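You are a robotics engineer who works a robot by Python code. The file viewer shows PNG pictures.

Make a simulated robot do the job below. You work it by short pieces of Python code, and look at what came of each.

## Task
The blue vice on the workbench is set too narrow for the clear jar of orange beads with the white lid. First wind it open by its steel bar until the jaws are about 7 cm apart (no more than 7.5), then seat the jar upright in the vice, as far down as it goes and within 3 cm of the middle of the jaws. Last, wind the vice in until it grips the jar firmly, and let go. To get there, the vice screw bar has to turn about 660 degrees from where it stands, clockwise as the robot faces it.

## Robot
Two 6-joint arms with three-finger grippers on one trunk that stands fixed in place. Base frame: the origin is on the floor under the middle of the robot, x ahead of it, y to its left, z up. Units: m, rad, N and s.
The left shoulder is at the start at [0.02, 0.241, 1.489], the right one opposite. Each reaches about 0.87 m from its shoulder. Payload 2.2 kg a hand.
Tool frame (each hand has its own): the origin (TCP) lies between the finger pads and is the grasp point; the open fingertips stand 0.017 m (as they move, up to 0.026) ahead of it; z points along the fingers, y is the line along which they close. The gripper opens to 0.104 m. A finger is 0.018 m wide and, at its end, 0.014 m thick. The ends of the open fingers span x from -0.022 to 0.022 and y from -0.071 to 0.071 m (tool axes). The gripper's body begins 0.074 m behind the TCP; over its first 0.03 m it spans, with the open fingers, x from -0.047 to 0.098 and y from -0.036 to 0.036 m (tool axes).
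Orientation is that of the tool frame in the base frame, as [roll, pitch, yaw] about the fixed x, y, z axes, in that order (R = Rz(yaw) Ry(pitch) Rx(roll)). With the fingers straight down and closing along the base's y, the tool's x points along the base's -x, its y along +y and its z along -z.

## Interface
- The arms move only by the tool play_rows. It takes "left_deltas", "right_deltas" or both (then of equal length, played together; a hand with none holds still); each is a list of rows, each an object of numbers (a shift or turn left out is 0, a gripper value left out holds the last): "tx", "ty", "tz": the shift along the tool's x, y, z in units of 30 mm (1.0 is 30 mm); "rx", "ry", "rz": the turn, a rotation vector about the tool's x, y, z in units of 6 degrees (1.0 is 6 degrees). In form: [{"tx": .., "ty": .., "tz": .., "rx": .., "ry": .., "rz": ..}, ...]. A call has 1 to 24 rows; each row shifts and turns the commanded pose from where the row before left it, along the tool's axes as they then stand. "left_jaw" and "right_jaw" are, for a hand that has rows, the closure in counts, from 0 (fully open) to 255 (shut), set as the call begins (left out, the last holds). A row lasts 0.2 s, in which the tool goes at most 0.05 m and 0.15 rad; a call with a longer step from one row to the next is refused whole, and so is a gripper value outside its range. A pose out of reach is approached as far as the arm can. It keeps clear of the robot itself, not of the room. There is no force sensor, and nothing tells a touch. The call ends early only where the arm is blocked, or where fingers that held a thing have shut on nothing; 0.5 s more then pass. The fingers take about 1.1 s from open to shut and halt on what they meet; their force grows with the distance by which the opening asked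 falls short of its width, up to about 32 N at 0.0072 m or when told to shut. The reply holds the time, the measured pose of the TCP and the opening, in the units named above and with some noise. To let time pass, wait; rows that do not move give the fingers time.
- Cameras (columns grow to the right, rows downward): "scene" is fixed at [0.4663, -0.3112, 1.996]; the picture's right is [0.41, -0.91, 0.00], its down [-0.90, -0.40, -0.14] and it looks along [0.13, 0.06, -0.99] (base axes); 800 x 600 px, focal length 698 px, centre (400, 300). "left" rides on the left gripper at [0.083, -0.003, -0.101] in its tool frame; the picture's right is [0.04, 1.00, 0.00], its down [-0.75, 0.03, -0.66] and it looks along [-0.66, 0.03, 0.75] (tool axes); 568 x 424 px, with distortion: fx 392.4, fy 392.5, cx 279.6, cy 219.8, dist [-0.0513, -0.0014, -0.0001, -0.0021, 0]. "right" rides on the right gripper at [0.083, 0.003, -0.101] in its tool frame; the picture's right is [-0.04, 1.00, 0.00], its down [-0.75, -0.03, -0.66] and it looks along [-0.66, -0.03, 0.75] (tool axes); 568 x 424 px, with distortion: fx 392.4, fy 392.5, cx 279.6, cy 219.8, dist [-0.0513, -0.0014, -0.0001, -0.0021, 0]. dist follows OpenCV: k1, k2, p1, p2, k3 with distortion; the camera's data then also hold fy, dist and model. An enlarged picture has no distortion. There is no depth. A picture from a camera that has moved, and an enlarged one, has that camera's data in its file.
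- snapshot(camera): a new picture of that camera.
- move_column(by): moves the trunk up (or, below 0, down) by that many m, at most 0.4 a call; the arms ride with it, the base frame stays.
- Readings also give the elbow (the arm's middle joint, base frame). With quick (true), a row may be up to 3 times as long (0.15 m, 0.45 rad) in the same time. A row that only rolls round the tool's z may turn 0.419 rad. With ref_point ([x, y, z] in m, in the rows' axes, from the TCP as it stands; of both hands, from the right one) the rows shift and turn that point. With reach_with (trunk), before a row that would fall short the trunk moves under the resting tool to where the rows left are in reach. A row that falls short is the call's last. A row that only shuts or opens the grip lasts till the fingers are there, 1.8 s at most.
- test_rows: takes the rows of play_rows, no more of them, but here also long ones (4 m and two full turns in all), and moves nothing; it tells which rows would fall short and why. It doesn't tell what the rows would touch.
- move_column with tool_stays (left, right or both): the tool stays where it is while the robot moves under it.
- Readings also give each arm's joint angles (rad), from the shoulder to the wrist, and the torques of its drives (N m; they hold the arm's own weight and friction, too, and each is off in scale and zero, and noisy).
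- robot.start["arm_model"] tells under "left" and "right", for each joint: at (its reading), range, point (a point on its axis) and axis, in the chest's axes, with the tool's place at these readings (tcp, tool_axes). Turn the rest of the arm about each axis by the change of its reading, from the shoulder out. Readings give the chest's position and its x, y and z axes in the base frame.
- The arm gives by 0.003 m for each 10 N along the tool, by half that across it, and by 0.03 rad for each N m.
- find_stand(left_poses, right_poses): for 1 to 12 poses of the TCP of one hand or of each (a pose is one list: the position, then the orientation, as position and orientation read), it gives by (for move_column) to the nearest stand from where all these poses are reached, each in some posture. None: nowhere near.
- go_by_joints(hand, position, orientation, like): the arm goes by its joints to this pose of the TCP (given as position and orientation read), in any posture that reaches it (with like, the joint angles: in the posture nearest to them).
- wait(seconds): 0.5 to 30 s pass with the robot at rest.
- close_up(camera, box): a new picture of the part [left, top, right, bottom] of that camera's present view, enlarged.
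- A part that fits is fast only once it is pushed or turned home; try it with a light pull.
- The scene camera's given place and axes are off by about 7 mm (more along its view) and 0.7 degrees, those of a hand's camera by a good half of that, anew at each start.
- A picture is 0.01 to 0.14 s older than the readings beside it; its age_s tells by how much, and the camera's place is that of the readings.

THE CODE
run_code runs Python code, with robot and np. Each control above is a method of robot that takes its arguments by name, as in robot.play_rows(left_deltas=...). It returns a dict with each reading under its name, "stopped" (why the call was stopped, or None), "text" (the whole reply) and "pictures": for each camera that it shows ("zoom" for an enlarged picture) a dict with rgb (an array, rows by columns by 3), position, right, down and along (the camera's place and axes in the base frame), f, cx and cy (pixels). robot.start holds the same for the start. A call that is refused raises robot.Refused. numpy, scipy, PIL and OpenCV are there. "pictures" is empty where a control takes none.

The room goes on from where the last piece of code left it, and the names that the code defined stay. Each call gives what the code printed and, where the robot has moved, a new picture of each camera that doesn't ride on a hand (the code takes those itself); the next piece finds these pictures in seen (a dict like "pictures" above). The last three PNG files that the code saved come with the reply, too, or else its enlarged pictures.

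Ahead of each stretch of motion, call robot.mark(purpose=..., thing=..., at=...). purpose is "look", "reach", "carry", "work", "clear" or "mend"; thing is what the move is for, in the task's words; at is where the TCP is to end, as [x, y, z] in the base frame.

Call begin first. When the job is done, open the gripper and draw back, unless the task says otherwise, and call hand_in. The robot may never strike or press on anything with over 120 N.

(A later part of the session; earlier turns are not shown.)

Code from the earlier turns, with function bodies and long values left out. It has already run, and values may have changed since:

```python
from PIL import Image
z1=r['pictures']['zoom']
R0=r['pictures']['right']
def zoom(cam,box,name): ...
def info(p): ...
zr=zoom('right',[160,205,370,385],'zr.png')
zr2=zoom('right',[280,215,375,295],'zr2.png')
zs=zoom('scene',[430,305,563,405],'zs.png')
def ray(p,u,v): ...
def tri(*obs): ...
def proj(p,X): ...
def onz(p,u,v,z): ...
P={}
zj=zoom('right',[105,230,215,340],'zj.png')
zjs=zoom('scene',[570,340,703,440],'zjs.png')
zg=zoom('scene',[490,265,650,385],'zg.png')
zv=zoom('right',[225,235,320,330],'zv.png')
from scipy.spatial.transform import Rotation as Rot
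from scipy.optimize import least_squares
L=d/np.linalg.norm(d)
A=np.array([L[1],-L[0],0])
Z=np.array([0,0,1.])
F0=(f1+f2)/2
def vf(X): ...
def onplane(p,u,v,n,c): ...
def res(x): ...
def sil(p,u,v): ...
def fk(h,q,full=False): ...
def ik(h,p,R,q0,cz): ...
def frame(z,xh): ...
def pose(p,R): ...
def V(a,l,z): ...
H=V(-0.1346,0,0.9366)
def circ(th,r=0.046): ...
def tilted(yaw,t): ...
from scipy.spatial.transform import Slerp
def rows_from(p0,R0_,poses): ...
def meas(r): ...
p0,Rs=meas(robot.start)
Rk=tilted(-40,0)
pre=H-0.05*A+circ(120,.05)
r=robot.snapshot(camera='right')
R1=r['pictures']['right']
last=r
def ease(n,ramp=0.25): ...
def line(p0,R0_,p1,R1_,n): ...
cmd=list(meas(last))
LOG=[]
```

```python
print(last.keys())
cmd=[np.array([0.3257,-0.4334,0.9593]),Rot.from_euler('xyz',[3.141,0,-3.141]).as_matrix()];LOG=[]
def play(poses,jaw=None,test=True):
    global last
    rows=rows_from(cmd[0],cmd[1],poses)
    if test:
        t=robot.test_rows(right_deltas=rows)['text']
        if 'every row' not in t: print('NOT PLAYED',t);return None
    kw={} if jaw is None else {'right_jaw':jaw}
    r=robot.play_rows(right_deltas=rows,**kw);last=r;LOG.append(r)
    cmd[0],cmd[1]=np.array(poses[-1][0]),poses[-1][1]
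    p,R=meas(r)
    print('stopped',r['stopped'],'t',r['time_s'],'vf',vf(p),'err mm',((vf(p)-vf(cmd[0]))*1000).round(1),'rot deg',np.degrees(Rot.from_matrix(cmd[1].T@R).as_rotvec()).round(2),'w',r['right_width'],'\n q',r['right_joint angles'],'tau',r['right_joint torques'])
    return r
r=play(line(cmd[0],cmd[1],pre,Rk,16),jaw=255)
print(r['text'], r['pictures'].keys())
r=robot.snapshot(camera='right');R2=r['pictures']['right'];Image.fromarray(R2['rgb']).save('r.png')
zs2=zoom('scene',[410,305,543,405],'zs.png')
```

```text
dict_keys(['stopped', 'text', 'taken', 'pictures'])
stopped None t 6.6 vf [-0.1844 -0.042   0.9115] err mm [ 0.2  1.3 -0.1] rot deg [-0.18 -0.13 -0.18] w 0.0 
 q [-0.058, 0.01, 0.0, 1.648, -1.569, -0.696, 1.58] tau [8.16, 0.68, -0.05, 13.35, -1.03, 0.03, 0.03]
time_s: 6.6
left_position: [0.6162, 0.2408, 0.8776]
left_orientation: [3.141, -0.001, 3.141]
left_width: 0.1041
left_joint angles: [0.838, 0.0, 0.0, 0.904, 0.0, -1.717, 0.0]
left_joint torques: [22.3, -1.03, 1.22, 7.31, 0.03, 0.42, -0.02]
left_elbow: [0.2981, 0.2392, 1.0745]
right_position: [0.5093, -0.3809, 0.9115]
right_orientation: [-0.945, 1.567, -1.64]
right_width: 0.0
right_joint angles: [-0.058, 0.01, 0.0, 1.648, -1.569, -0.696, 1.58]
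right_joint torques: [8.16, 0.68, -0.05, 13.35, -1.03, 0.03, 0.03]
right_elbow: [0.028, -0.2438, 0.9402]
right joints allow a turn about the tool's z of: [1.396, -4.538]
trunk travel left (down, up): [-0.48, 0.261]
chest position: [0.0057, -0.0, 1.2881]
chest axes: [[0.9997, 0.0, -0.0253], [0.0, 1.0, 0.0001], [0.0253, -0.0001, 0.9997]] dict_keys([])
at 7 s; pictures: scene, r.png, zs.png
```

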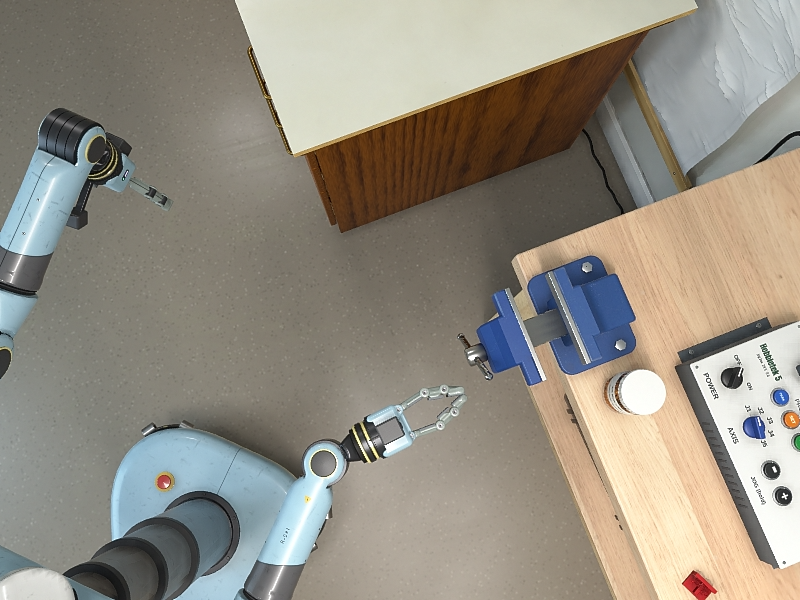

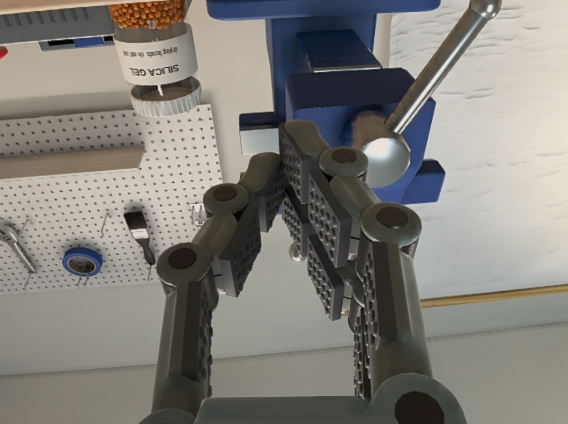

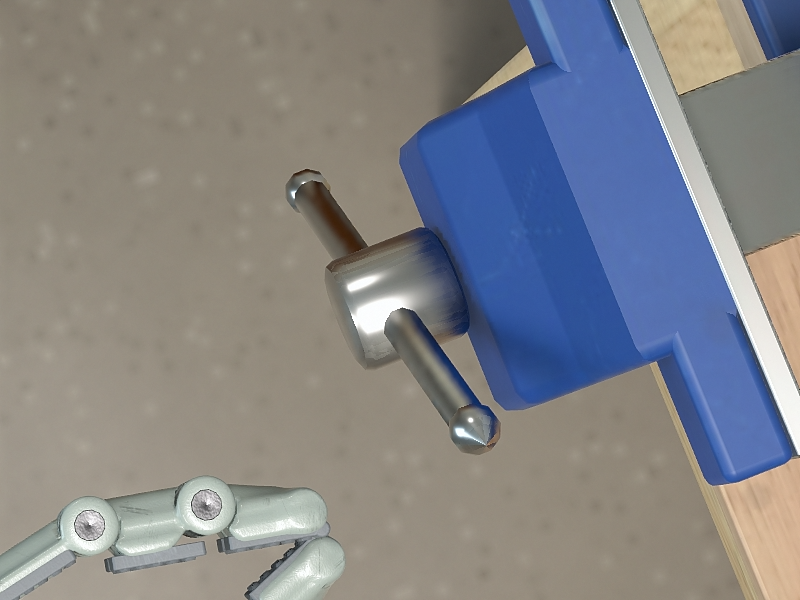

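```python
from PIL import ImageDraw
def annotate(p,pts,name,col=(255,0,0)):
    im=Image.fromarray(p['rgb']);d=ImageDraw.Draw(im)
    for X in pts:
        u,v=proj(p,X);d.line([u-5,v,u+5,v],fill=col);d.line([u,v-5,u,v+5],fill=col)
    im.save(name)
zs3=zoom('scene',[370,350,503,450],'zs.png')
p,R=meas(last)
annotate(zs3,[p,p+R@[0,0,0.02],p+R@[0,0,-0.02],p+R@[0,0,-0.074]],'zs.png')
zr3=zoom('right',[230,0,520,215],'zr.png')
annotate(zr3,[p,P['ballB'][0],P['hubface'][0],P['ballA'][0]],'zr.png')
zj2=zoom('right',[75,0,240,125],'zj.png')
print(info(zr3),info(zs3),info(zj2))
```

```text
{'position': [0.4325, -0.3143, 0.8274], 'right': [0.6396, 0.7678, 0.0373], 'down': [-0.5231, 0.3992, 0.753], 'along': [0.5632, -0.5011, 0.657], 'f': 735.8, 'cx': 95.1, 'cy': 430.0, 'age_s': 0.024} {'position': [0.4663, -0.3112, 1.996], 'right': [0.4075, -0.9132, 0.0], 'down': [-0.9039, -0.4033, -0.1423], 'along': [0.13, 0.058, -0.9898], 'f': 4188.0, 'cx': 181.0, 'cy': -300.0, 'age_s': 0.035} {'position': [0.4325, -0.3143, 0.8274], 'right': [0.6396, 0.7678, 0.0373], 'down': [-0.5231, 0.3992, 0.753], 'along': [0.5632, -0.5011, 0.657], 'f': 1256.9, 'cx': 684.4, 'cy': 725.5, 'age_s': 0.024}
at 7 s; pictures: zs.png, zr.png, zj.png
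```

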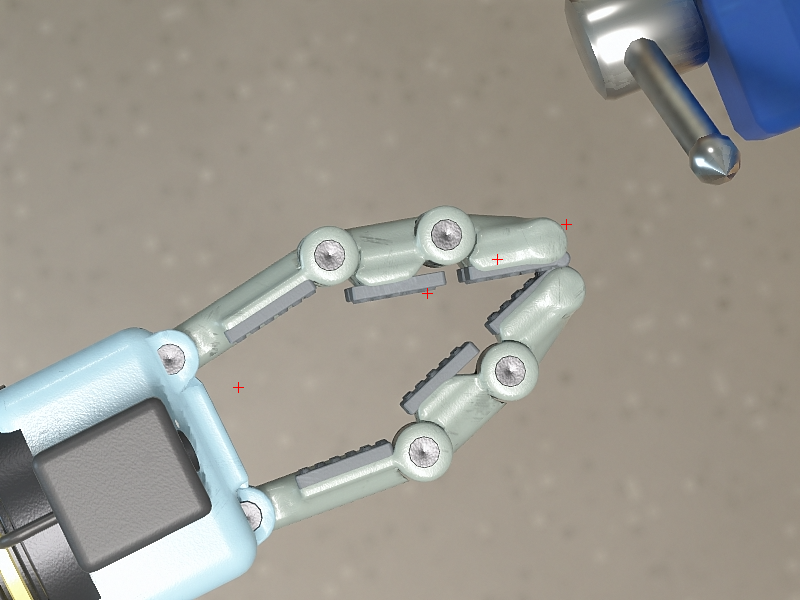

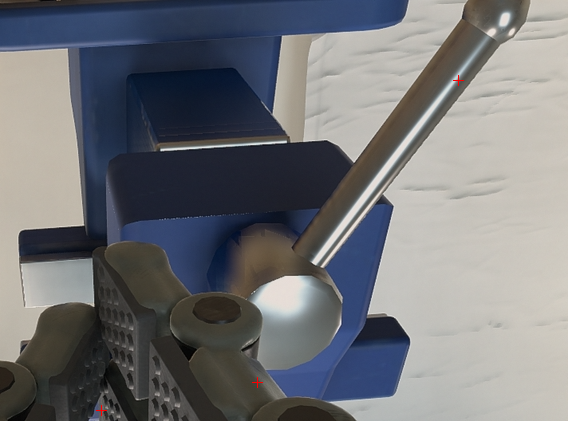

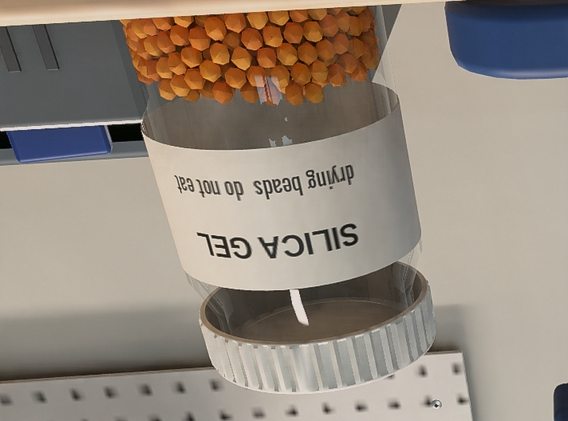

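```python
za=zoom('right',[330,0,568,215],'za.png')
zb=zoom('right',[140,110,440,290],'zb.png')
zc=zoom('scene',[280,400,413,500],'zc.png')
print(info(za),info(zb),info(zc))
```

```text
{'position': [0.4325, -0.3143, 0.8274], 'right': [0.6396, 0.7678, 0.0373], 'down': [-0.5231, 0.3992, 0.753], 'along': [0.5632, -0.5011, 0.657], 'f': 727.0, 'cx': -14.2, 'cy': 430.0, 'age_s': 0.024} {'position': [0.4325, -0.3143, 0.8274], 'right': [0.6396, 0.7678, 0.0373], 'down': [-0.5231, 0.3992, 0.753], 'along': [0.5632, -0.5011, 0.657], 'f': 733.9, 'cx': 263.0, 'cy': 248.2, 'age_s': 0.024} {'position': [0.4663, -0.3112, 1.996], 'right': [0.4075, -0.9132, 0.0], 'down': [-0.9039, -0.4033, -0.1423], 'along': [0.13, 0.058, -0.9898], 'f': 4188.0, 'cx': 721.0, 'cy': -600.0, 'age_s': 0.035}
at 7 s; pictures: za.png, zb.png, zc.png
```

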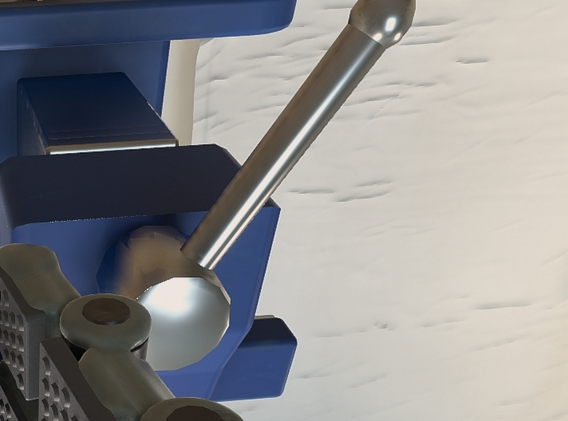

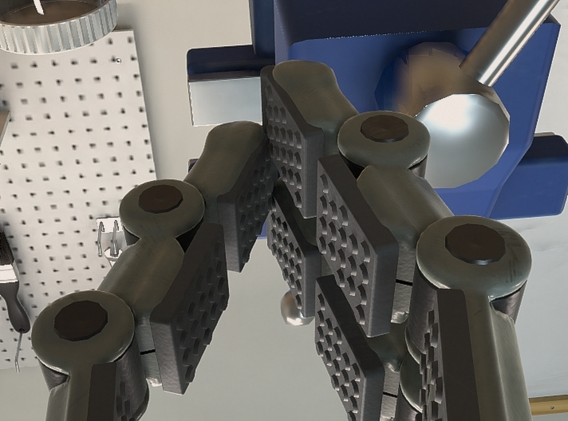

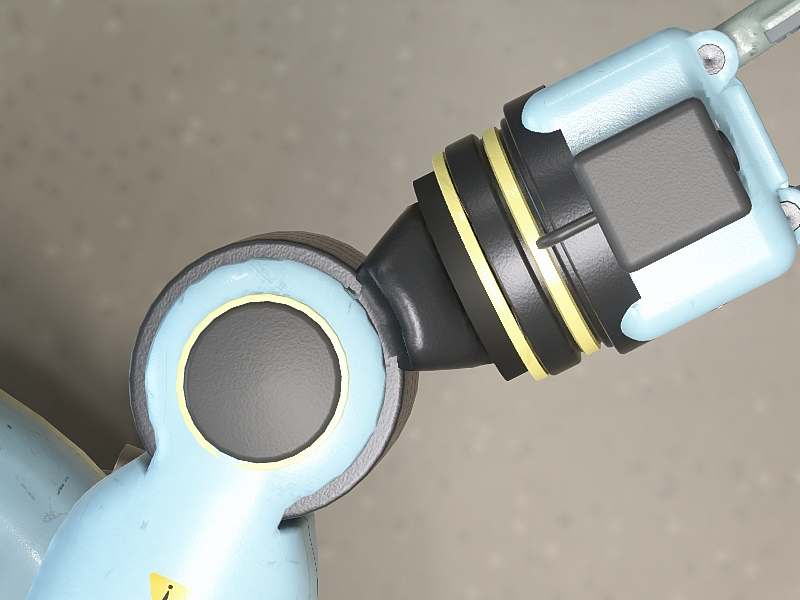

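```python
T2=meas(last)
def corr(p,c):
    B=np.c_[p['right'],p['down'],p['along']];q=dict(p)
    q['position']=np.array(p['position'])+B@c[:3];B2=B@Rot.from_rotvec(c[3:6]).as_matrix()
    q['right'],q['down'],q['along']=B2.T;return q
par0=dict(fx=0.6696,fy=-0.4812,yaw=np.radians(-44.9),zt=1.009,hw=0.07,gap=0.061,ph=0.022,ab=-0.1346,zh=0.9366,rb=0.072,th=np.radians(30.4),ah=-0.146,ba=0.087,bl=0.065,bz=0.9077,
  p1y=0.02,p1z=-0.01,p2y=0.028,p2z=-0.04,p0y=0.022,p0z=-0.085,t1y=-0.018,t1z=-0.01,t2y=-0.026,t2z=-0.04,xf=0.023,xt=0.010,wo=0.045)
def vpt(g,a,l,z):
    c,s=np.cos(g['yaw']),np.sin(g['yaw']);return np.array([g['fx']+a*c-l*s,g['fy']+a*s+l*c,z])
def tp(T,x,y,z): return T[0]+T[1]@np.array([x,y,z])
ball=lambda g,s:vpt(g,g['ab'],-s*g['rb']*np.sin(g['th']),g['zh']+s*g['rb']*np.cos(g['th']))
OBS=[(lambda g:ball(g,1),[('s',zs,355,428,2),('h',zr2,181,333,2.5),('h',zb,299,307,2)]),
(lambda g:ball(g,-1),[('s',zs,187,191,2),('h',zr2,354,83,2.5),('h',za,383,11,3)]),
(lambda g:vpt(g,g['ah'],0,g['zh']),[('s',zs,225,319,4),('h',zr2,317,170,4),('h',za,180,323,3)]),
(lambda g:vpt(g,g['ba'],-g['bl'],g['bz']),[('s',z1,583,344,1.5),('h',zj,367,249,3)]),
(lambda g:vpt(g,g['ba'],g['bl'],g['bz']),[('s',z1,482,111,1.5)]),
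(lambda g:vpt(g,-g['gap'],-g['hw'],g['zt']),[('s',zg,283,572,2),('h',zv,133,317,3)]),
(lambda g:vpt(g,-g['gap'],g['hw'],g['zt']),[('s',zg,94,113,2),('h',zr,429,346,2)]),
(lambda g:vpt(g,0,-g['hw'],g['zt']),[('s',zg,484,494,2),('h',zj,455,381,3),('h',zb,193,126,2)]),
(lambda g:vpt(g,0,g['hw'],g['zt']),[('s',zg,291,38,2),('h',zr,347,388,2)]),
(lambda g:vpt(g,0,-g['hw'],g['zt']-g['ph']),[('s',zg,464,499,2),('h',zj,467,318,3),('h',zb,188,80,2)]),
(lambda g:vpt(g,0,g['hw'],g['zt']-g['ph']),[('s',zg,275,51,2),('h',zr,347,351,2)]),
(lambda g:tp(T2,-g['xf'],g['p1y'],g['p1z']),[('s',zs3,446,234,2)]),
(lambda g:tp(T2,-g['xf'],g['p2y'],g['p2z']),[('s',zs3,330,255,2)]),
(lambda g:tp(T2,-g['xf']-.002,g['p0y'],g['p0z']),[('s',zs3,171,358,2)]),
(lambda g:tp(T2,-g['xt']-.002,-g['p0y'],g['p0z']),[('s',zs3,247,516,3)]),
(lambda g:tp(T2,-g['xt'],g['t1y'],g['t1z']),[('s',zs3,510,371,2)]),
(lambda g:tp(T2,-g['xt'],g['t2y'],g['t2z']),[('s',zs3,424,452,2)]),
(lambda g:tp(T2,g['xf'],g['p1y'],g['p1z']),[('h',zb,384,128,2)]),
(lambda g:tp(T2,g['xf'],g['p2y'],g['p2z']),[('h',zb,475,244,2)]),
(lambda g:tp(T2,g['xt'],g['t1y'],g['t1z']),[('h',zb,160,199,2)]),
(lambda g:tp(T2,g['xt'],g['t2y'],g['t2z']),[('h',zb,81,320,2)]),
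(lambda g:tp(T2,-g['wo'],0,-0.2122),[('s',zc,263,382,3)]),
]
PRI=dict(xf=(0.023,0.001),xt=(0.010,0.001),wo=(0.045,0.012))
def solveBA():
    keys=list(par0)
    def res(x):
        cs,ch=x[:6],x[6:12];g=dict(zip(keys,x[12:]));r=[]
        for f,ob in OBS:
            X=f(g)
            for c,p,u,v,s in ob: r+=list((proj(corr(p,cs if c=='s' else ch),X)-[u,v])/s)
        r+=list(cs/np.array([.005,.005,.01,.008,.008,.008]))+list(ch/np.array([.003,.003,.004,.005,.005,.005]))
        r+=[(g[k]-m)/s for k,(m,s) in PRI.items()]
        return np.array(r)
    s=least_squares(res,np.r_[np.zeros(12),list(par0.values())],x_scale=0.01)
    sd=np.sqrt(np.diag(np.linalg.inv(s.jac.T@s.jac)))
    print('cost',2*s.cost,len(s.fun)-len(s.x));print('cs',s.x[:6],'ch',s.x[6:12])
    print({k:(round(float(v),4),round(float(e),4)) for k,v,e in zip(keys,s.x[12:],sd[12:])});print(s.fun.round(1))
    return s.x[:6],s.x[6:12],dict(zip(keys,s.x[12:]))
CS,CH,G=solveBA()
print('hub',vpt(G,G['ab'],0,G['zh']),'old',H,np.degrees(G['yaw']),np.degrees(G['th']))
```

```text
cost 10.568235892409659 49
cs [-0.0017 -0.0013 -0.0021  0.0079  0.0041  0.0009] ch [-0.0003  0.0008 -0.004   0.0016 -0.0015 -0.0039]
{'fx': (0.6802, 0.0008), 'fy': (-0.4815, 0.0011), 'yaw': (-0.7859, 0.0031), 'zt': (1.0045, 0.001), 'hw': (0.0707, 0.0004), 'gap': (0.062, 0.0005), 'ph': (0.0229, 0.0008), 'ab': (-0.1353, 0.0007), 'zh': (0.9264, 0.0008), 'rb': (0.0751, 0.0005), 'th': (0.5231, 0.0039), 'ah': (-0.1466, 0.0009), 'ba': (0.0907, 0.0012), 'bl': (0.0669, 0.0006), 'bz': (0.9003, 0.0025), 'p1y': (0.0187, 0.0006), 'p1z': (-0.0037, 0.0009), 'p2y': (0.027, 0.0006), 'p2z': (-0.0325, 0.0009), 'p0y': (0.0219, 0.0004), 'p0z': (-0.0797, 0.0009), 't1y': (-0.0191, 0.0006), 't1z': (-0.004, 0.0008), 't2y': (-0.0274, 0.0006), 't2z': (-0.0325, 0.0008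), 'xf': (0.0227, 0.0007), 'xt': (0.0101, 0.0007), 'wo': (0.0409, 0.0091)}
[-0.7  0.5 -0.2  0.4  0.6 -0.3  0.5 -0.3 -0.1  0.1  0.3  0.  -0.1 -0.3
 -0.4 -1.  -1.1  0.3 -0.1  0.2 -0.1  0.   0.2  0.1  0.2  0.2  0.2  0.1
 -0.2 -0.2 -0.2 -0.1  0.2 -0.2  0.4 -0.  -0.2 -0.4  0.2 -0.4  0.5  0.1
 -0.4 -0.3 -0.   0.  -0.2  0.2 -0.   0.4  0.   0.   0.3  0.3 -0.1  0.3
 -0.2 -0.   0.1 -0.2 -0.1 -0.1  0.1 -0.4  0.3  0.2  0.1 -0.2 -0.1 -0.1
 -0.2  0.2 -0.1  0.2 -0.3 -0.3 -0.2  1.   0.5  0.1 -0.1  0.3 -1.   0.3
 -0.3 -0.8 -0.3  0.1 -0.3]
hub [ 0.5846 -0.3858  0.9264] old [ 0.5742 -0.3863  0.9366] -45.02704183344112 29.970078210453043
at 7 s; pictures: none, as the robot has not moved
```

```python
def setG():
    global A,L,F0,H
    A=np.array([np.cos(G['yaw']),np.sin(G['yaw']),0]);L=np.cross(Z,A);F0=np.array([G['fx'],G['fy'],G['zt']]);H=V(G['ab'],0,G['zh'])
setG()
cS=lambda p:corr(p,CS);cH=lambda p:corr(p,CH)
print('hub/body',vf(onz(cS(zs),301,226,G['zh'])),vf(onz(cS(zs),348,330,G['zh'])))
print('hub face edge',vf(onz(cS(zs),206,266,G['zh'])),vf(onz(cS(zs),249,370,G['zh'])))
x=tri((cS(zs),392,402),(cH(zv),384,115));print('front top corner',vf(x[0]),x[1])
x=tri((cH(zr3),122,221),(cH(zv),385,10));print('front low corner',vf(x[0]),x[1])
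x=tri((cS(zs),279,152),(cH(za),280,207));print('front low far corner',vf(x[0]),x[1])
def intool(T,X): return T[1].T@(X-T[0])
for u,v,xx in[(567,238,-.013),(569,260,-.013),(550,218,-.013),(585,287,0),(572,267,0),(578,308,0)]:
    print(intool(T2,onplane(cS(zs3),u,v,T2[1][:,0],tp(T2,xx,0,0))))
print('tcp',vf(T2[0]))
```

```text
hub/body [-0.1195  0.0149  0.9264] [-0.1182 -0.0142  0.9264]
hub face edge [-0.1461  0.0141  0.9264] [-0.1457 -0.0145  0.9264]
front top corner [-0.1175 -0.0358  0.9526] [0.0013 0.0013]
front low corner [-0.1165 -0.0363  0.9116] [0.0015 0.0015]
front low far corner [-0.1156  0.0355  0.912 ] [0. 0.]
[-0.013   0.0044  0.024 ]
[-0.013  -0.0008  0.022 ]
[-0.013   0.0108  0.0224]
[ 0.     -0.009   0.0237]
[ 0.    -0.003  0.023]
[ 0.     -0.013   0.0197]
tcp [-0.192  -0.0498  0.9115]
at 7 s; pictures: none, as the robot has not moved
```

```python
CP=np.array([0,0.004,0.0122]);RC=0.049
def crank_pose(th,out,R=None):
    R=Rk if R is None else R
    return H-out*A+circ(th,RC)-R@CP,R
def resample(poses,n,ramp=0.12,rotw=0.08):
    Ps=np.array([p for p,R in poses]);Rs_=Rot.from_matrix([R for p,R in poses])
    ds=np.hypot(np.linalg.norm(np.diff(Ps,axis=0),axis=1),rotw*(Rs_[:-1].inv()*Rs_[1:]).magnitude())+1e-9
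    s=np.r_[0,np.cumsum(ds)];s/=s[-1];sl=Slerp(s,Rs_);e=np.minimum(ease(n,ramp),1)
    return [(np.array([np.interp(x,s,Ps[:,i]) for i in range(3)]),sl(x).as_matrix()) for x in e]
pitch=0.005
path=[]
d0=cmd[0]-crank_pose(108,0.045)[0]
for u in np.linspace(0,1,30):
    p,R=crank_pose(108+45*(1-np.cos(u*np.pi/2)),0.045*(1-np.sin(u*np.pi/2)));path.append((p+d0*(1-u),R))
for th in np.linspace(154,420,120): path.append(crank_pose(th,pitch*max(0,th-180)/360))
print(d0,vf(path[-1][0]))
robot.mark(purpose='work',thing='steel bar of the blue vice: wind it open',at=path[-1][0].tolist())
r=play(resample(path,24))
r=robot.snapshot(camera='right');Image.fromarray(r['pictures']['right']['rgb']).save('r.png')
zs4=zoom('scene',[410,305,543,405],'zs.png')
zg4=zoom('scene',[480,265,640,395],'zg.png')
```

```text
[0.0003 0.0005 0.0003] [-0.1505 -0.0475  0.9509]
stopped None t 11.7 vf [-0.1492 -0.0462  0.9509] err mm [1.2 1.3 0. ] rot deg [-0.18 -0.16  0.  ] w 0.0 
 q [0.037, 0.091, 0.0, 1.67, -1.358, -0.712, 1.407] tau [7.8, 2.12, -0.06, 10.99, -0.54, -0.13, -0.05]
at 12 s; pictures: scene, r.png, zs.png, zg.png
```

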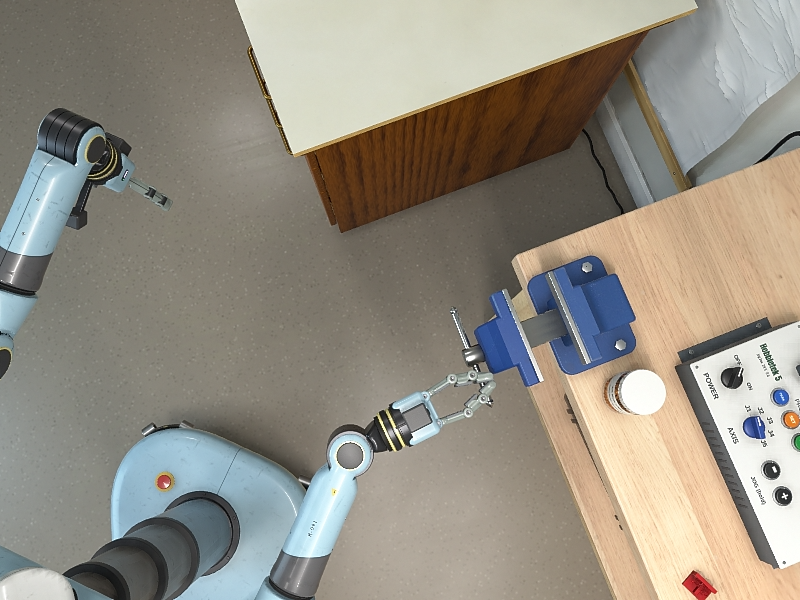

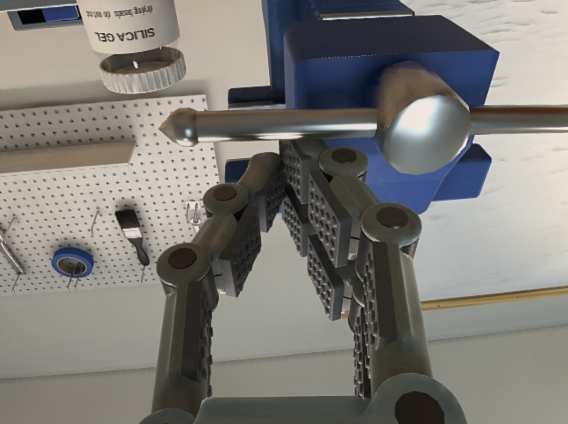

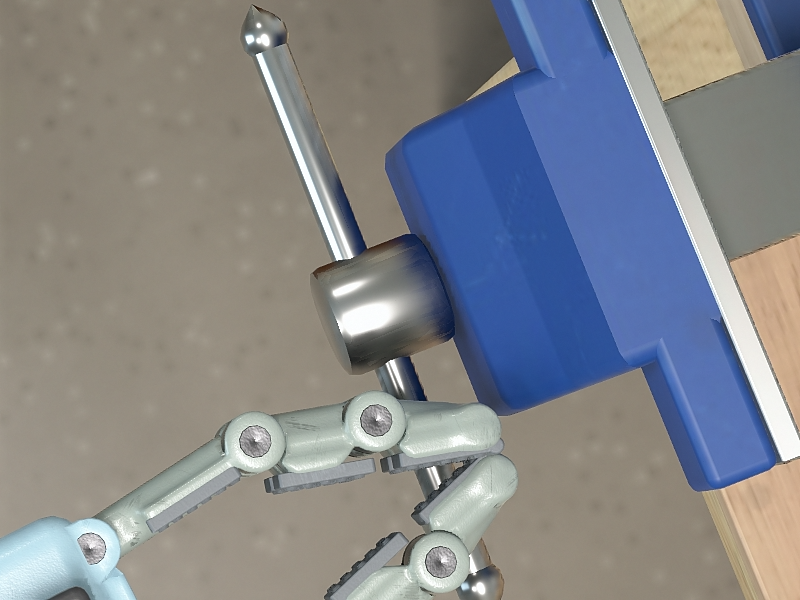

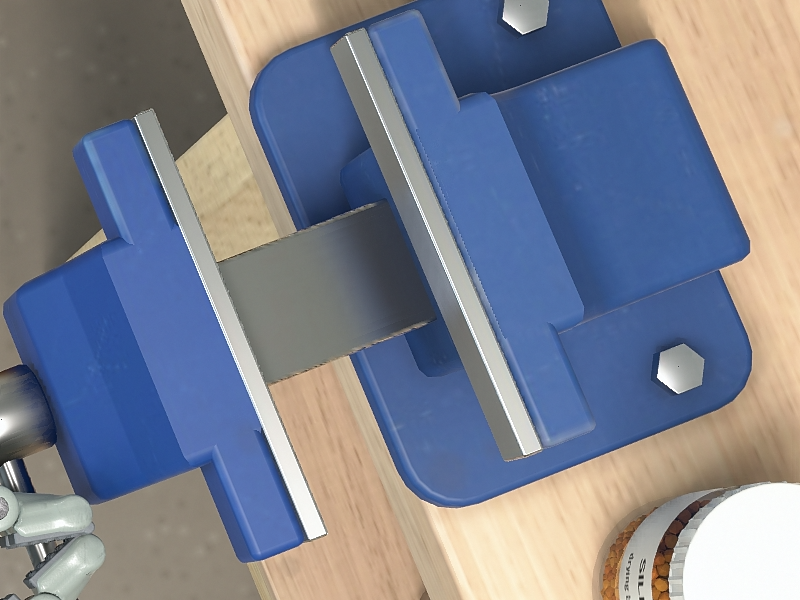

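```python
import cv2
from scipy.ndimage import map_coordinates
def rect(p,z,ar,lr,step=0.0002):
    a=np.arange(*ar,step);l=np.arange(*lr,step)[::-1];aa,ll=np.meshgrid(a,l)
    X=F0+aa[...,None]*A+ll[...,None]*L;X[...,2]=z
    uv=proj(p,X.reshape(-1,3));im=np.stack([map_coordinates(p['rgb'][...,c].astype(float),[uv[:,1],uv[:,0]],order=1).reshape(aa.shape) for c in range(3)],-1)
    return a,l,im
def gapmeas(p,lr=(0.04,0.066),verbose=True):
    a,l,im=rect(cS(p),G['zt'],(-0.09,0.015),lr,0.0001);g=im[...,0].mean(0);d=np.gradient(g)
    from scipy.signal import find_peaks
    pk,_=find_peaks(abs(d),height=3.0)
    print([(round(a[i]*1000,1),round(d[i],1)) for i in pk])
for p in(zg,zg4):
    gapmeas(p);gapmeas(p,(-0.066,-0.04))
print(vf(onz(cS(zs4),264,32,G['zh']+0.004)),vf(onz(cS(zs4),481,587,G['zh']-0.004)))
```

```text
[(np.float64(-86.1), np.float64(7.8)), (np.float64(-83.4), np.float64(-4.8)), (np.float64(-68.8), np.float64(-3.3)), (np.float64(-68.2), np.float64(54.7)), (np.float64(-67.8), np.float64(-25.9)), (np.float64(-67.2), np.float64(-5.4)), (np.float64(-62.3), np.float64(-7.5)), (np.float64(-38.5), np.float64(-21.7)), (np.float64(-6.7), np.float64(16.4)), (np.float64(-0.9), np.float64(-3.6)), (np.float64(-0.4), np.float64(39.5)), (np.float64(0.0), np.float64(-25.8)), (np.float64(0.5), np.float64(-7.2)), (np.float64(5.7), np.float64(-5.5)), (np.float64(6.3), np.float64(-16.5)), (np.float64(6.8), np.float64(4.3)), (np.float64(9.2), np.float64(-4.0))]
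[(np.float64(-86.6), np.float64(-3.5)), (np.float64(-86.0), np.float64(4.3)), (np.float64(-84.1), np.float64(4.6)), (np.float64(-83.3), np.float64(-6.8)), (np.float64(-70.9), np.float64(-5.3)), (np.float64(-68.9), np.float64(3.2)), (np.float64(-68.0), np.float64(34.9)), (np.float64(-67.1), np.float64(-4.0)), (np.float64(-62.2), np.float64(-30.6)), (np.float64(-61.5), np.float64(17.2)), (np.float64(-38.5), np.float64(-31.6)), (np.float64(-34.5), np.float64(4.4)), (np.float64(-33.7), np.float64(-5.4)), (np.float64(-6.6), np.float64(9.7)), (np.float64(-0.7), np.float64(-3.5)), (np.float64(-0.2), np.float64(24.7)), (np.float64(0.6), np.float64(-14.0)), (np.float64(5.8), np.float64(-21.7)), (np.float64(6.4), np.float64(-20.2)), (np.float64(6.9), np.float64(3.5)), (np.float64(8.4), np.float64(4.1)), (np.float64(9.3), np.float64(-6.0))]
[(np.float64(-87.4), np.float64(-4.7)), (np.float64(-72.8), np.float64(-4.5)), (np.float64(-72.2), np.float64(52.3)), (np.float64(-71.8), np.float64(-25.1)), (np.float64(-71.3), np.float64(-4.3)), (np.float64(-66.3), np.float64(-6.8)), (np.float64(-38.5), np.float64(-19.3)), (np.float64(-6.7), np.float64(15.9)), (np.float64(-0.9), np.float64(-3.5)), (np.float64(-0.4), np.float64(37.4)), (np.float64(0.0), np.float64(-23.5)), (np.float64(0.5), np.float64(-6.6)), (np.float64(5.7), np.float64(-5.3)), (np.float64(6.3), np.float64(-15.8)), (np.float64(6.8), np.float64(4.3)), (np.float64(9.2), np.float64(-4.1))]
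[(np.float64(-88.1), np.float64(4.7)), (np.float64(-87.3), np.float64(-6.5)), (np.float64(-74.9), np.float64(-5.2)), (np.float64(-72.0), np.float64(33.6)), (np.float64(-71.2), np.float64(-3.9)), (np.float64(-66.2), np.float64(-28.4)), (np.float64(-65.6), np.float64(18.9)), (np.float64(-38.5), np.float64(-28.7)), (np.float64(-34.5), np.float64(4.3)), (np.float64(-33.7), np.float64(-5.4)), (np.float64(-6.6), np.float64(8.7)), (np.float64(-0.7), np.float64(-3.0)), (np.float64(-0.2), np.float64(25.1)), (np.float64(0.6), np.float64(-13.5)), (np.float64(5.8), np.float64(-21.7)), (np.float64(6.4), np.float64(-16.8)), (np.float64(6.9), np.float64(3.3)), (np.float64(8.4), np.float64(4.1)), (np.float64(9.3), np.float64(-5.9))]
[-0.1391  0.0756  0.9304] [-0.1391 -0.0757  0.9224]
at 12 s; pictures: none, as the robot has not moved
```

```python
pitch=0.006
path=[]
for th in np.linspace(420,827,200):
    u=min(1,(th-420)/60)
    path.append(crank_pose(th,(1-u)*0.005*(th-180)/360+u*(pitch*(th-177)/360+0.0007)))
robot.mark(purpose='work',thing='steel bar of the blue vice: wind it open',at=path[-1][0].tolist())
r=play(resample(path,24))
r=robot.snapshot(camera='right');Image.fromarray(r['pictures']['right']['rgb']).save('r.png');T3=meas(last)
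zg5=zoom('scene',[430,270,630,420],'zg.png')
zg6=robot.close_up(camera='scene',box=[480,265,640,395])['pictures']['zoom']
gapmeas(zg6)
zj3=zoom('right',[75,0,260,140],'zj.png');print(info(zj3))
```

```text
stopped None t 16.9 vf [-0.1581 -0.0509  0.9126] err mm [0.6 1.  0.5] rot deg [-0.01 -0.13 -0.09] w 0.0 
 q [0.014, 0.073, 0.0, 1.573, -1.513, -0.698, 1.588] tau [7.98, 1.2, -0.05, 12.8, -0.67, 0.12, -0.01]
[(np.float64(-81.8), np.float64(-3.0)), (np.float64(-79.6), np.float64(-3.8)), (np.float64(-79.0), np.float64(52.1)), (np.float64(-78.6), np.float64(-24.8)), (np.float64(-78.0), np.float64(-4.1)), (np.float64(-73.1), np.float64(-7.3)), (np.float64(-38.5), np.float64(-19.2)), (np.float64(-6.7), np.float64(16.1)), (np.float64(-0.9), np.float64(-3.4)), (np.float64(-0.4), np.float64(37.2)), (np.float64(0.0), np.float64(-23.5)), (np.float64(0.5), np.float64(-6.5)), (np.float64(5.7), np.float64(-5.3)), (np.float64(6.3), np.float64(-15.7)), (np.float64(6.8), np.float64(4.3)), (np.float64(9.3), np.float64(-4.0))]
{'position': [0.457, -0.3376, 0.8294], 'right': [0.6412, 0.7663, 0.0387], 'down': [-0.5237, 0.4003, 0.752], 'along': [0.5608, -0.5026, 0.658], 'f': 1127.5, 'cx': 614.3, 'cy': 650.9, 'age_s': 0.019}
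at 17 s; pictures: scene, r.png, zg.png, zj.png
```

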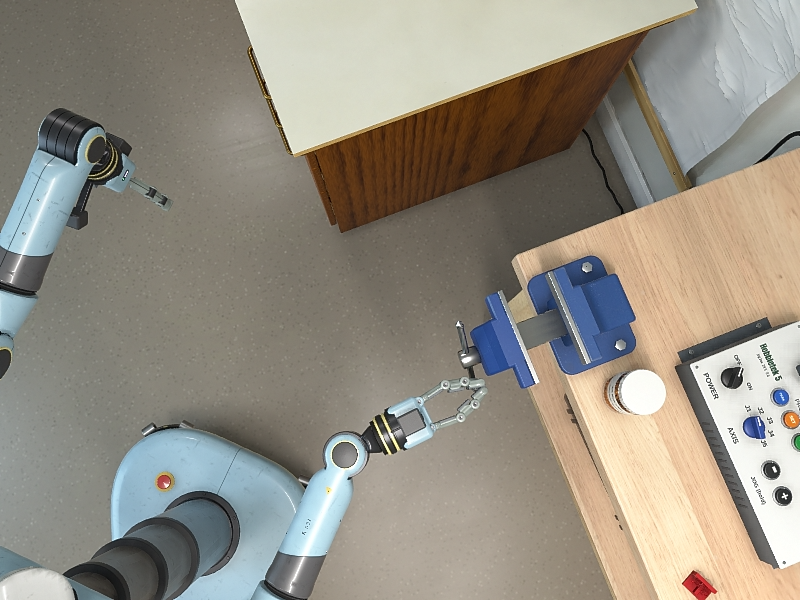

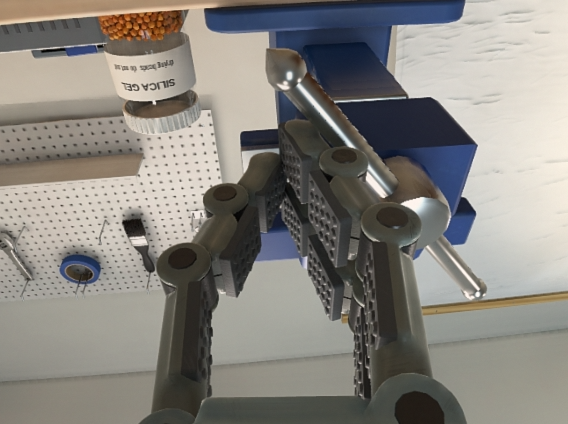

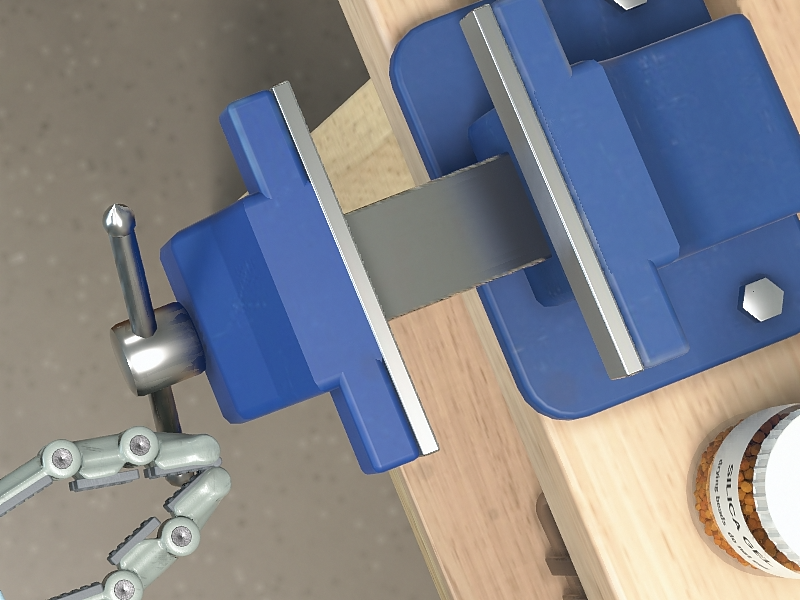

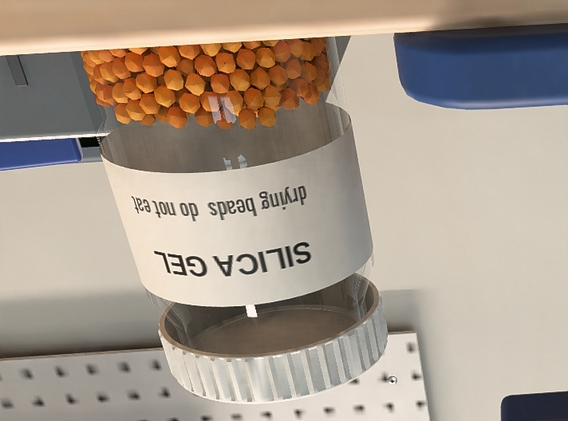

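```python
def circ_res(p,c,z,rad,pts):
    t=np.linspace(0,2*np.pi,1441);uv=proj(p,np.c_[c[0]+rad*np.cos(t),c[1]+rad*np.sin(t),np.full_like(t,z)]).astype(np.float32)
    return [cv2.pointPolygonTest(uv.reshape(-1,1,2),(float(u),float(v)),True) for u,v in pts]
def res(x):
    c=x[:2];ztop,zlb,zlt,zll,rl,rj=x[2:]
    r=circ_res(cS(zjs),c,ztop,rl-0.0008,[(309,300),(440,178),(577,315),(445,447),(538,408),(540,222)])
    r+=circ_res(cH(zj),c,ztop,rl-0.0008,[(197,376),(250,362),(273,325)])
    r+=circ_res(cH(zj2),c,ztop,rl-0.0005,[(300,394),(240,386),(400,371)])
    r+=circ_res(cH(zj3),c,ztop,rl-0.0005,[(260,405),(200,397),(350,385)])
    r+=circ_res(cH(zj2),c,zlb,rl,[(199,315),(300,343),(431,287)])
    r+=circ_res(cH(zj3),c,zlb,rl,[(159,326),(260,356),(381,298)])
    r+=circ_res(cH(zj2),c,zlt,rj,[(290,290),(183,267),(421,238)])
    r+=circ_res(cH(zj3),c,zlt,rj,[(250,306),(141,282),(372,252)])
    r+=circ_res(cH(zj2),c,zll,rj,[(141,128),(230,149),(399,98)])
    r+=circ_res(cH(zj3),c,zll,rj,[(100,151),(190,173),(350,118)])
    return r
s=least_squares(res,[0.632,-0.627,0.975,0.962,0.947,0.915,0.032,0.033],diff_step=1e-4,x_scale=0.001);print(s.x,np.round(s.fun,1));JF=s.x
J=np.r_[JF[:3],JF[-1]];print('jar vf',vf(J[:3]))
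print('sil',sil(cS(zjs),350,185),sil(cS(zjs),370,448),sil(cS(zjs),440,176),sil(cS(zjs),450,449),sil(cH(zj),318,190),sil(cH(zj),283,300))
# bench top from its front edge seen in two views
for z in (0.875,0.88,0.885,0.89):
    print(z,vf(onz(cS(z1),267,77,z)),vf(onz(cS(zjs),0,215,z)),vf(onz(cS(zjs),150,590,z)),vf(onz(cH(zr),130,0,z)),vf(onz(cH(zr),290,125,z)),[round(np.linalg.norm(onz(p,u,v,z)[:2]-J[:2]),4) for p,u,v in [(cS(zjs),191,315),(cS(zjs),215,390),(cS(zjs),215,235),(cH(zj),235,36),(cH(zj),300,57)]])
for z in (0.935,0.94,0.945,0.95): print(z,'slide',vf(onz(cS(zg),332,216,z)),vf(onz(cS(zg),387,347,z)))
print('slide bottom', vf(onplane(cH(zr3),128,76,L,F0-0.0215*L)),vf(onplane(cH(zr3),237,69,L,F0+0.0215*L)))
```

```text
[ 0.6302 -0.6263  0.9813  0.9668  0.9522  0.9169  0.0329  0.0332] [ 0.5  3.3 -2.3 -4.  -1.2 -1.2  4.8  6.7 -0.2  2.1  2.   2.4 -4.2 -1.8
 -6.8  0.1  3.6 -0.4  4.8 -2.4 -3.   3.3  0.2  1.8 -3.1  1.7 -2.7 -0.9
  3.5  0.1  2.6 -4.3 -2.6]
jar vf [ 0.067  -0.1377  0.9813]
sil 0.03239817901477259 -0.03386930960766002 0.03130285973158929 -0.03340573483775207 0.032424962766965916 0.031196451245050244
0.875 [-0.0036  0.1289  0.875 ] [ 0.0024 -0.084   0.875 ] [ 0.0007 -0.1887  0.875 ] [-0.0489 -0.1387  0.875 ] [-0.0346 -0.0087  0.875 ] [np.float64(0.0296), np.float64(0.0309), np.float64(0.0311), np.float64(0.025), np.float64(0.0242)]
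0.88 [-0.0048  0.1282  0.88  ] [ 0.0012 -0.0838  0.88  ] [-0.0005 -0.188   0.88  ] [-0.0527 -0.1405  0.88  ] [-0.0386 -0.0121  0.88  ] [np.float64(0.0311), np.float64(0.0321), np.float64(0.032), np.float64(0.0297), np.float64(0.0289)]
0.885 [-0.006   0.1275  0.885 ] [-0.     -0.0835  0.885 ] [-0.0017 -0.1873  0.885 ] [-0.0566 -0.1422  0.885 ] [-0.0426 -0.0155  0.885 ] [np.float64(0.0325), np.float64(0.0332), np.float64(0.033), np.float64(0.0346), np.float64(0.0339)]
0.89 [-0.0072  0.1268  0.89  ] [-0.0013 -0.0833  0.89  ] [-0.0029 -0.1866  0.89  ] [-0.0605 -0.144   0.89  ] [-0.0467 -0.019   0.89  ] [np.float64(0.034), np.float64(0.0345), np.float64(0.0341), np.float64(0.0397), np.float64(0.0389)]
0.935 slide [0.0091 0.0217 0.935 ] [ 0.009  -0.0217  0.935 ]
0.94 slide [0.0077 0.0214 0.94  ] [ 0.0077 -0.0217  0.94  ]
0.945 slide [0.0064 0.0212 0.945 ] [ 0.0063 -0.0218  0.945 ]
0.95 slide [0.0051 0.0209 0.95  ] [ 0.005  -0.0218  0.95  ]
slide bottom [ 0.0035 -0.0215  0.9086] [0.0058 0.0215 0.9092]
at 17 s; pictures: none, as the robot has not moved
```

```python
def draw_circles(p,cs_,name,scale=1):
    im=Image.fromarray(p['rgb']);im=im.resize((im.width*scale,im.height*scale),Image.BICUBIC);d=ImageDraw.Draw(im);t=np.linspace(0,2*np.pi,90)
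    for c,z,rad in cs_:
        uv=(proj(p,np.c_[c[0]+rad*np.cos(t),c[1]+rad*np.sin(t),np.full_like(t,z)]))*scale
        for u,v in uv:d.ellipse([u-1,v-1,u+1,v+1],fill=(255,0,0))
    im.save(name)
c=JF[:2];cs_=[(c,JF[2],JF[6]-.0007),(c,JF[3],JF[6]),(c,JF[4],JF[7]),(c,JF[5],JF[7]),(c,0.885,JF[7]-.001)]
draw_circles(cS(zjs),cs_,'a.png');draw_circles(cH(zj),cs_,'b.png',2);draw_circles(cH(zj3),cs_,'c.png',2)
```

```text
at 17 s; pictures: a.png, b.png, c.png
```

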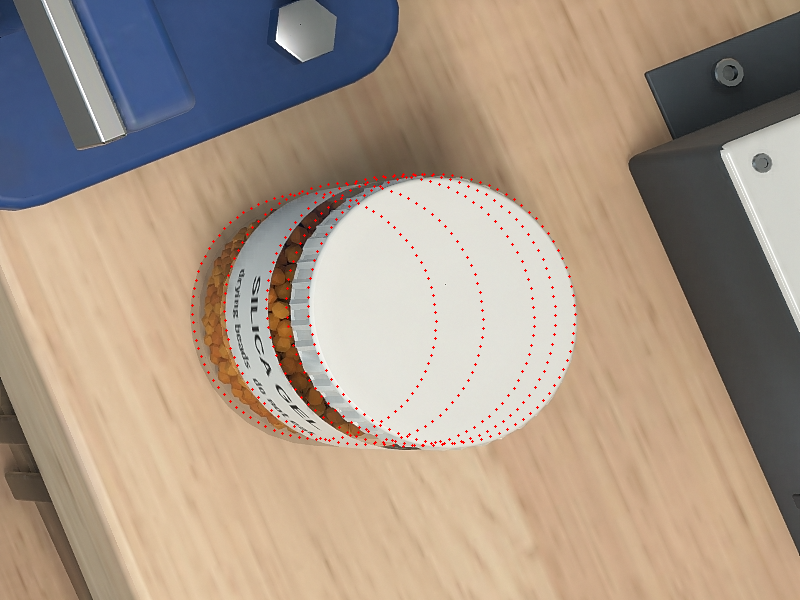

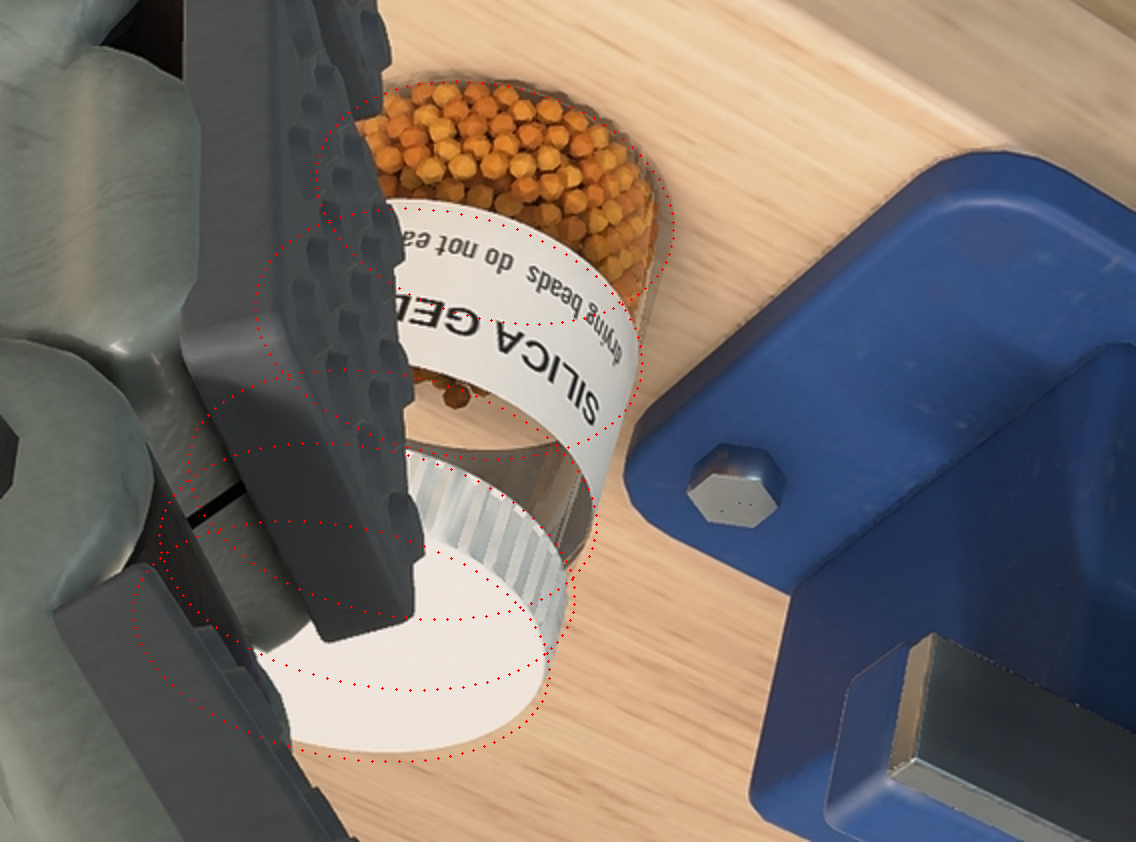

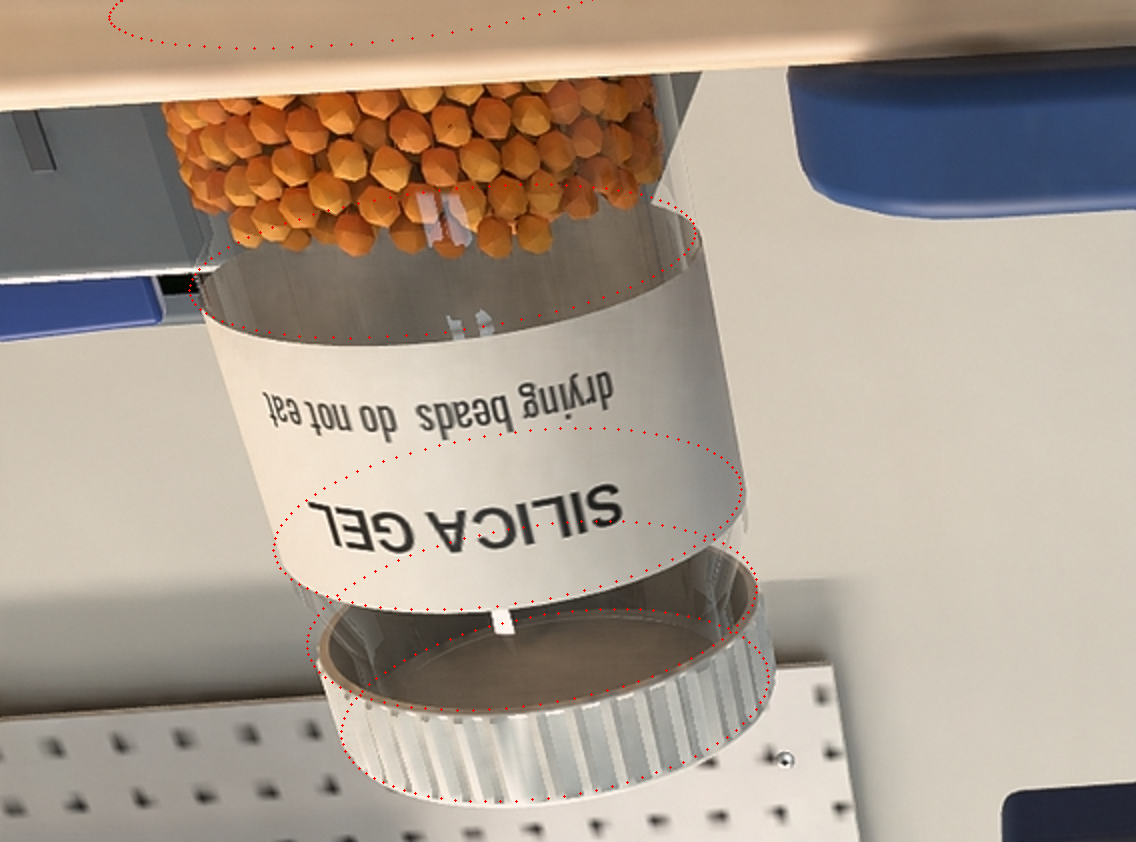

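```python
def undist(p,u,v):
    K=np.array([[p['f'],0,p['cx']],[0,p['fy'],p['cy']],[0,0,1]]);x=cv2.undistortPoints(np.array([[[u,v]]],float),K,np.array(p['dist']))[0,0]
    return p['cx']+p['f']*x[0],p['cy']+p['f']*x[1]
T0=meas(robot.start)
for nm,u,v,xx in[('t1',76,219,.0101),('t2',71,292,.0101),('p1',505,175,.0227),('p2',517,247,.0227),('ftip',457,127,.021),('fpad0',473,178,.022),('fpad0b',458,178,.022),('fpad1',458,276,.022),('fpad1b',444,274,.022),('ttip',121,168,.008),('tpad',131,197,.009),('tpadm',122,221,.009),('tpadm2',139,311,.009)]:
    print(nm,intool(T0,onplane(cH(R0),*undist(R0,u,v),T0[1][:,0],tp(T0,xx,0,0))))
for nm,u,v,xx in[('dist pad',462,283,-.022),('dist pad tip',568,264,-.022),('mid',348,303,-.022),('mid tip',445,285,-.022)]:
    print(nm,intool(T2,onplane(cS(zs3),u,v,T2[1][:,0],tp(T2,xx,0,0))))
Image.fromarray(R1['rgb']).resize((1136,848),Image.BICUBIC).save('a.png')
zl=zoom('scene',[70,130,203,230],'b.png')
```

```text
t1 [ 0.0101 -0.0629 -0.012 ]
t2 [ 0.0101 -0.0525 -0.0411]
p1 [ 0.0227  0.0657 -0.0126]
p2 [ 0.0227  0.0561 -0.0413]
ftip [0.021  0.0633 0.0194]
fpad0 [ 0.022   0.0566 -0.0128]
fpad0b [ 0.022   0.0523 -0.0126]
fpad1 [ 0.022   0.04   -0.0487]
fpad1b [ 0.022   0.0371 -0.0481]
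ttip [ 0.008  -0.059   0.0197]
tpad [ 0.009 -0.049 -0.   ]
tpadm [ 0.009  -0.0483 -0.0123]
tpadm2 [ 0.009  -0.0335 -0.0465]
dist pad [-0.022   0.0062 -0.0056]
dist pad tip [-0.022  -0.0013  0.0205]
mid [-0.022   0.0145 -0.0336]
mid tip [-0.022   0.0077 -0.0097]
at 17 s; pictures: a.png, b.png
```

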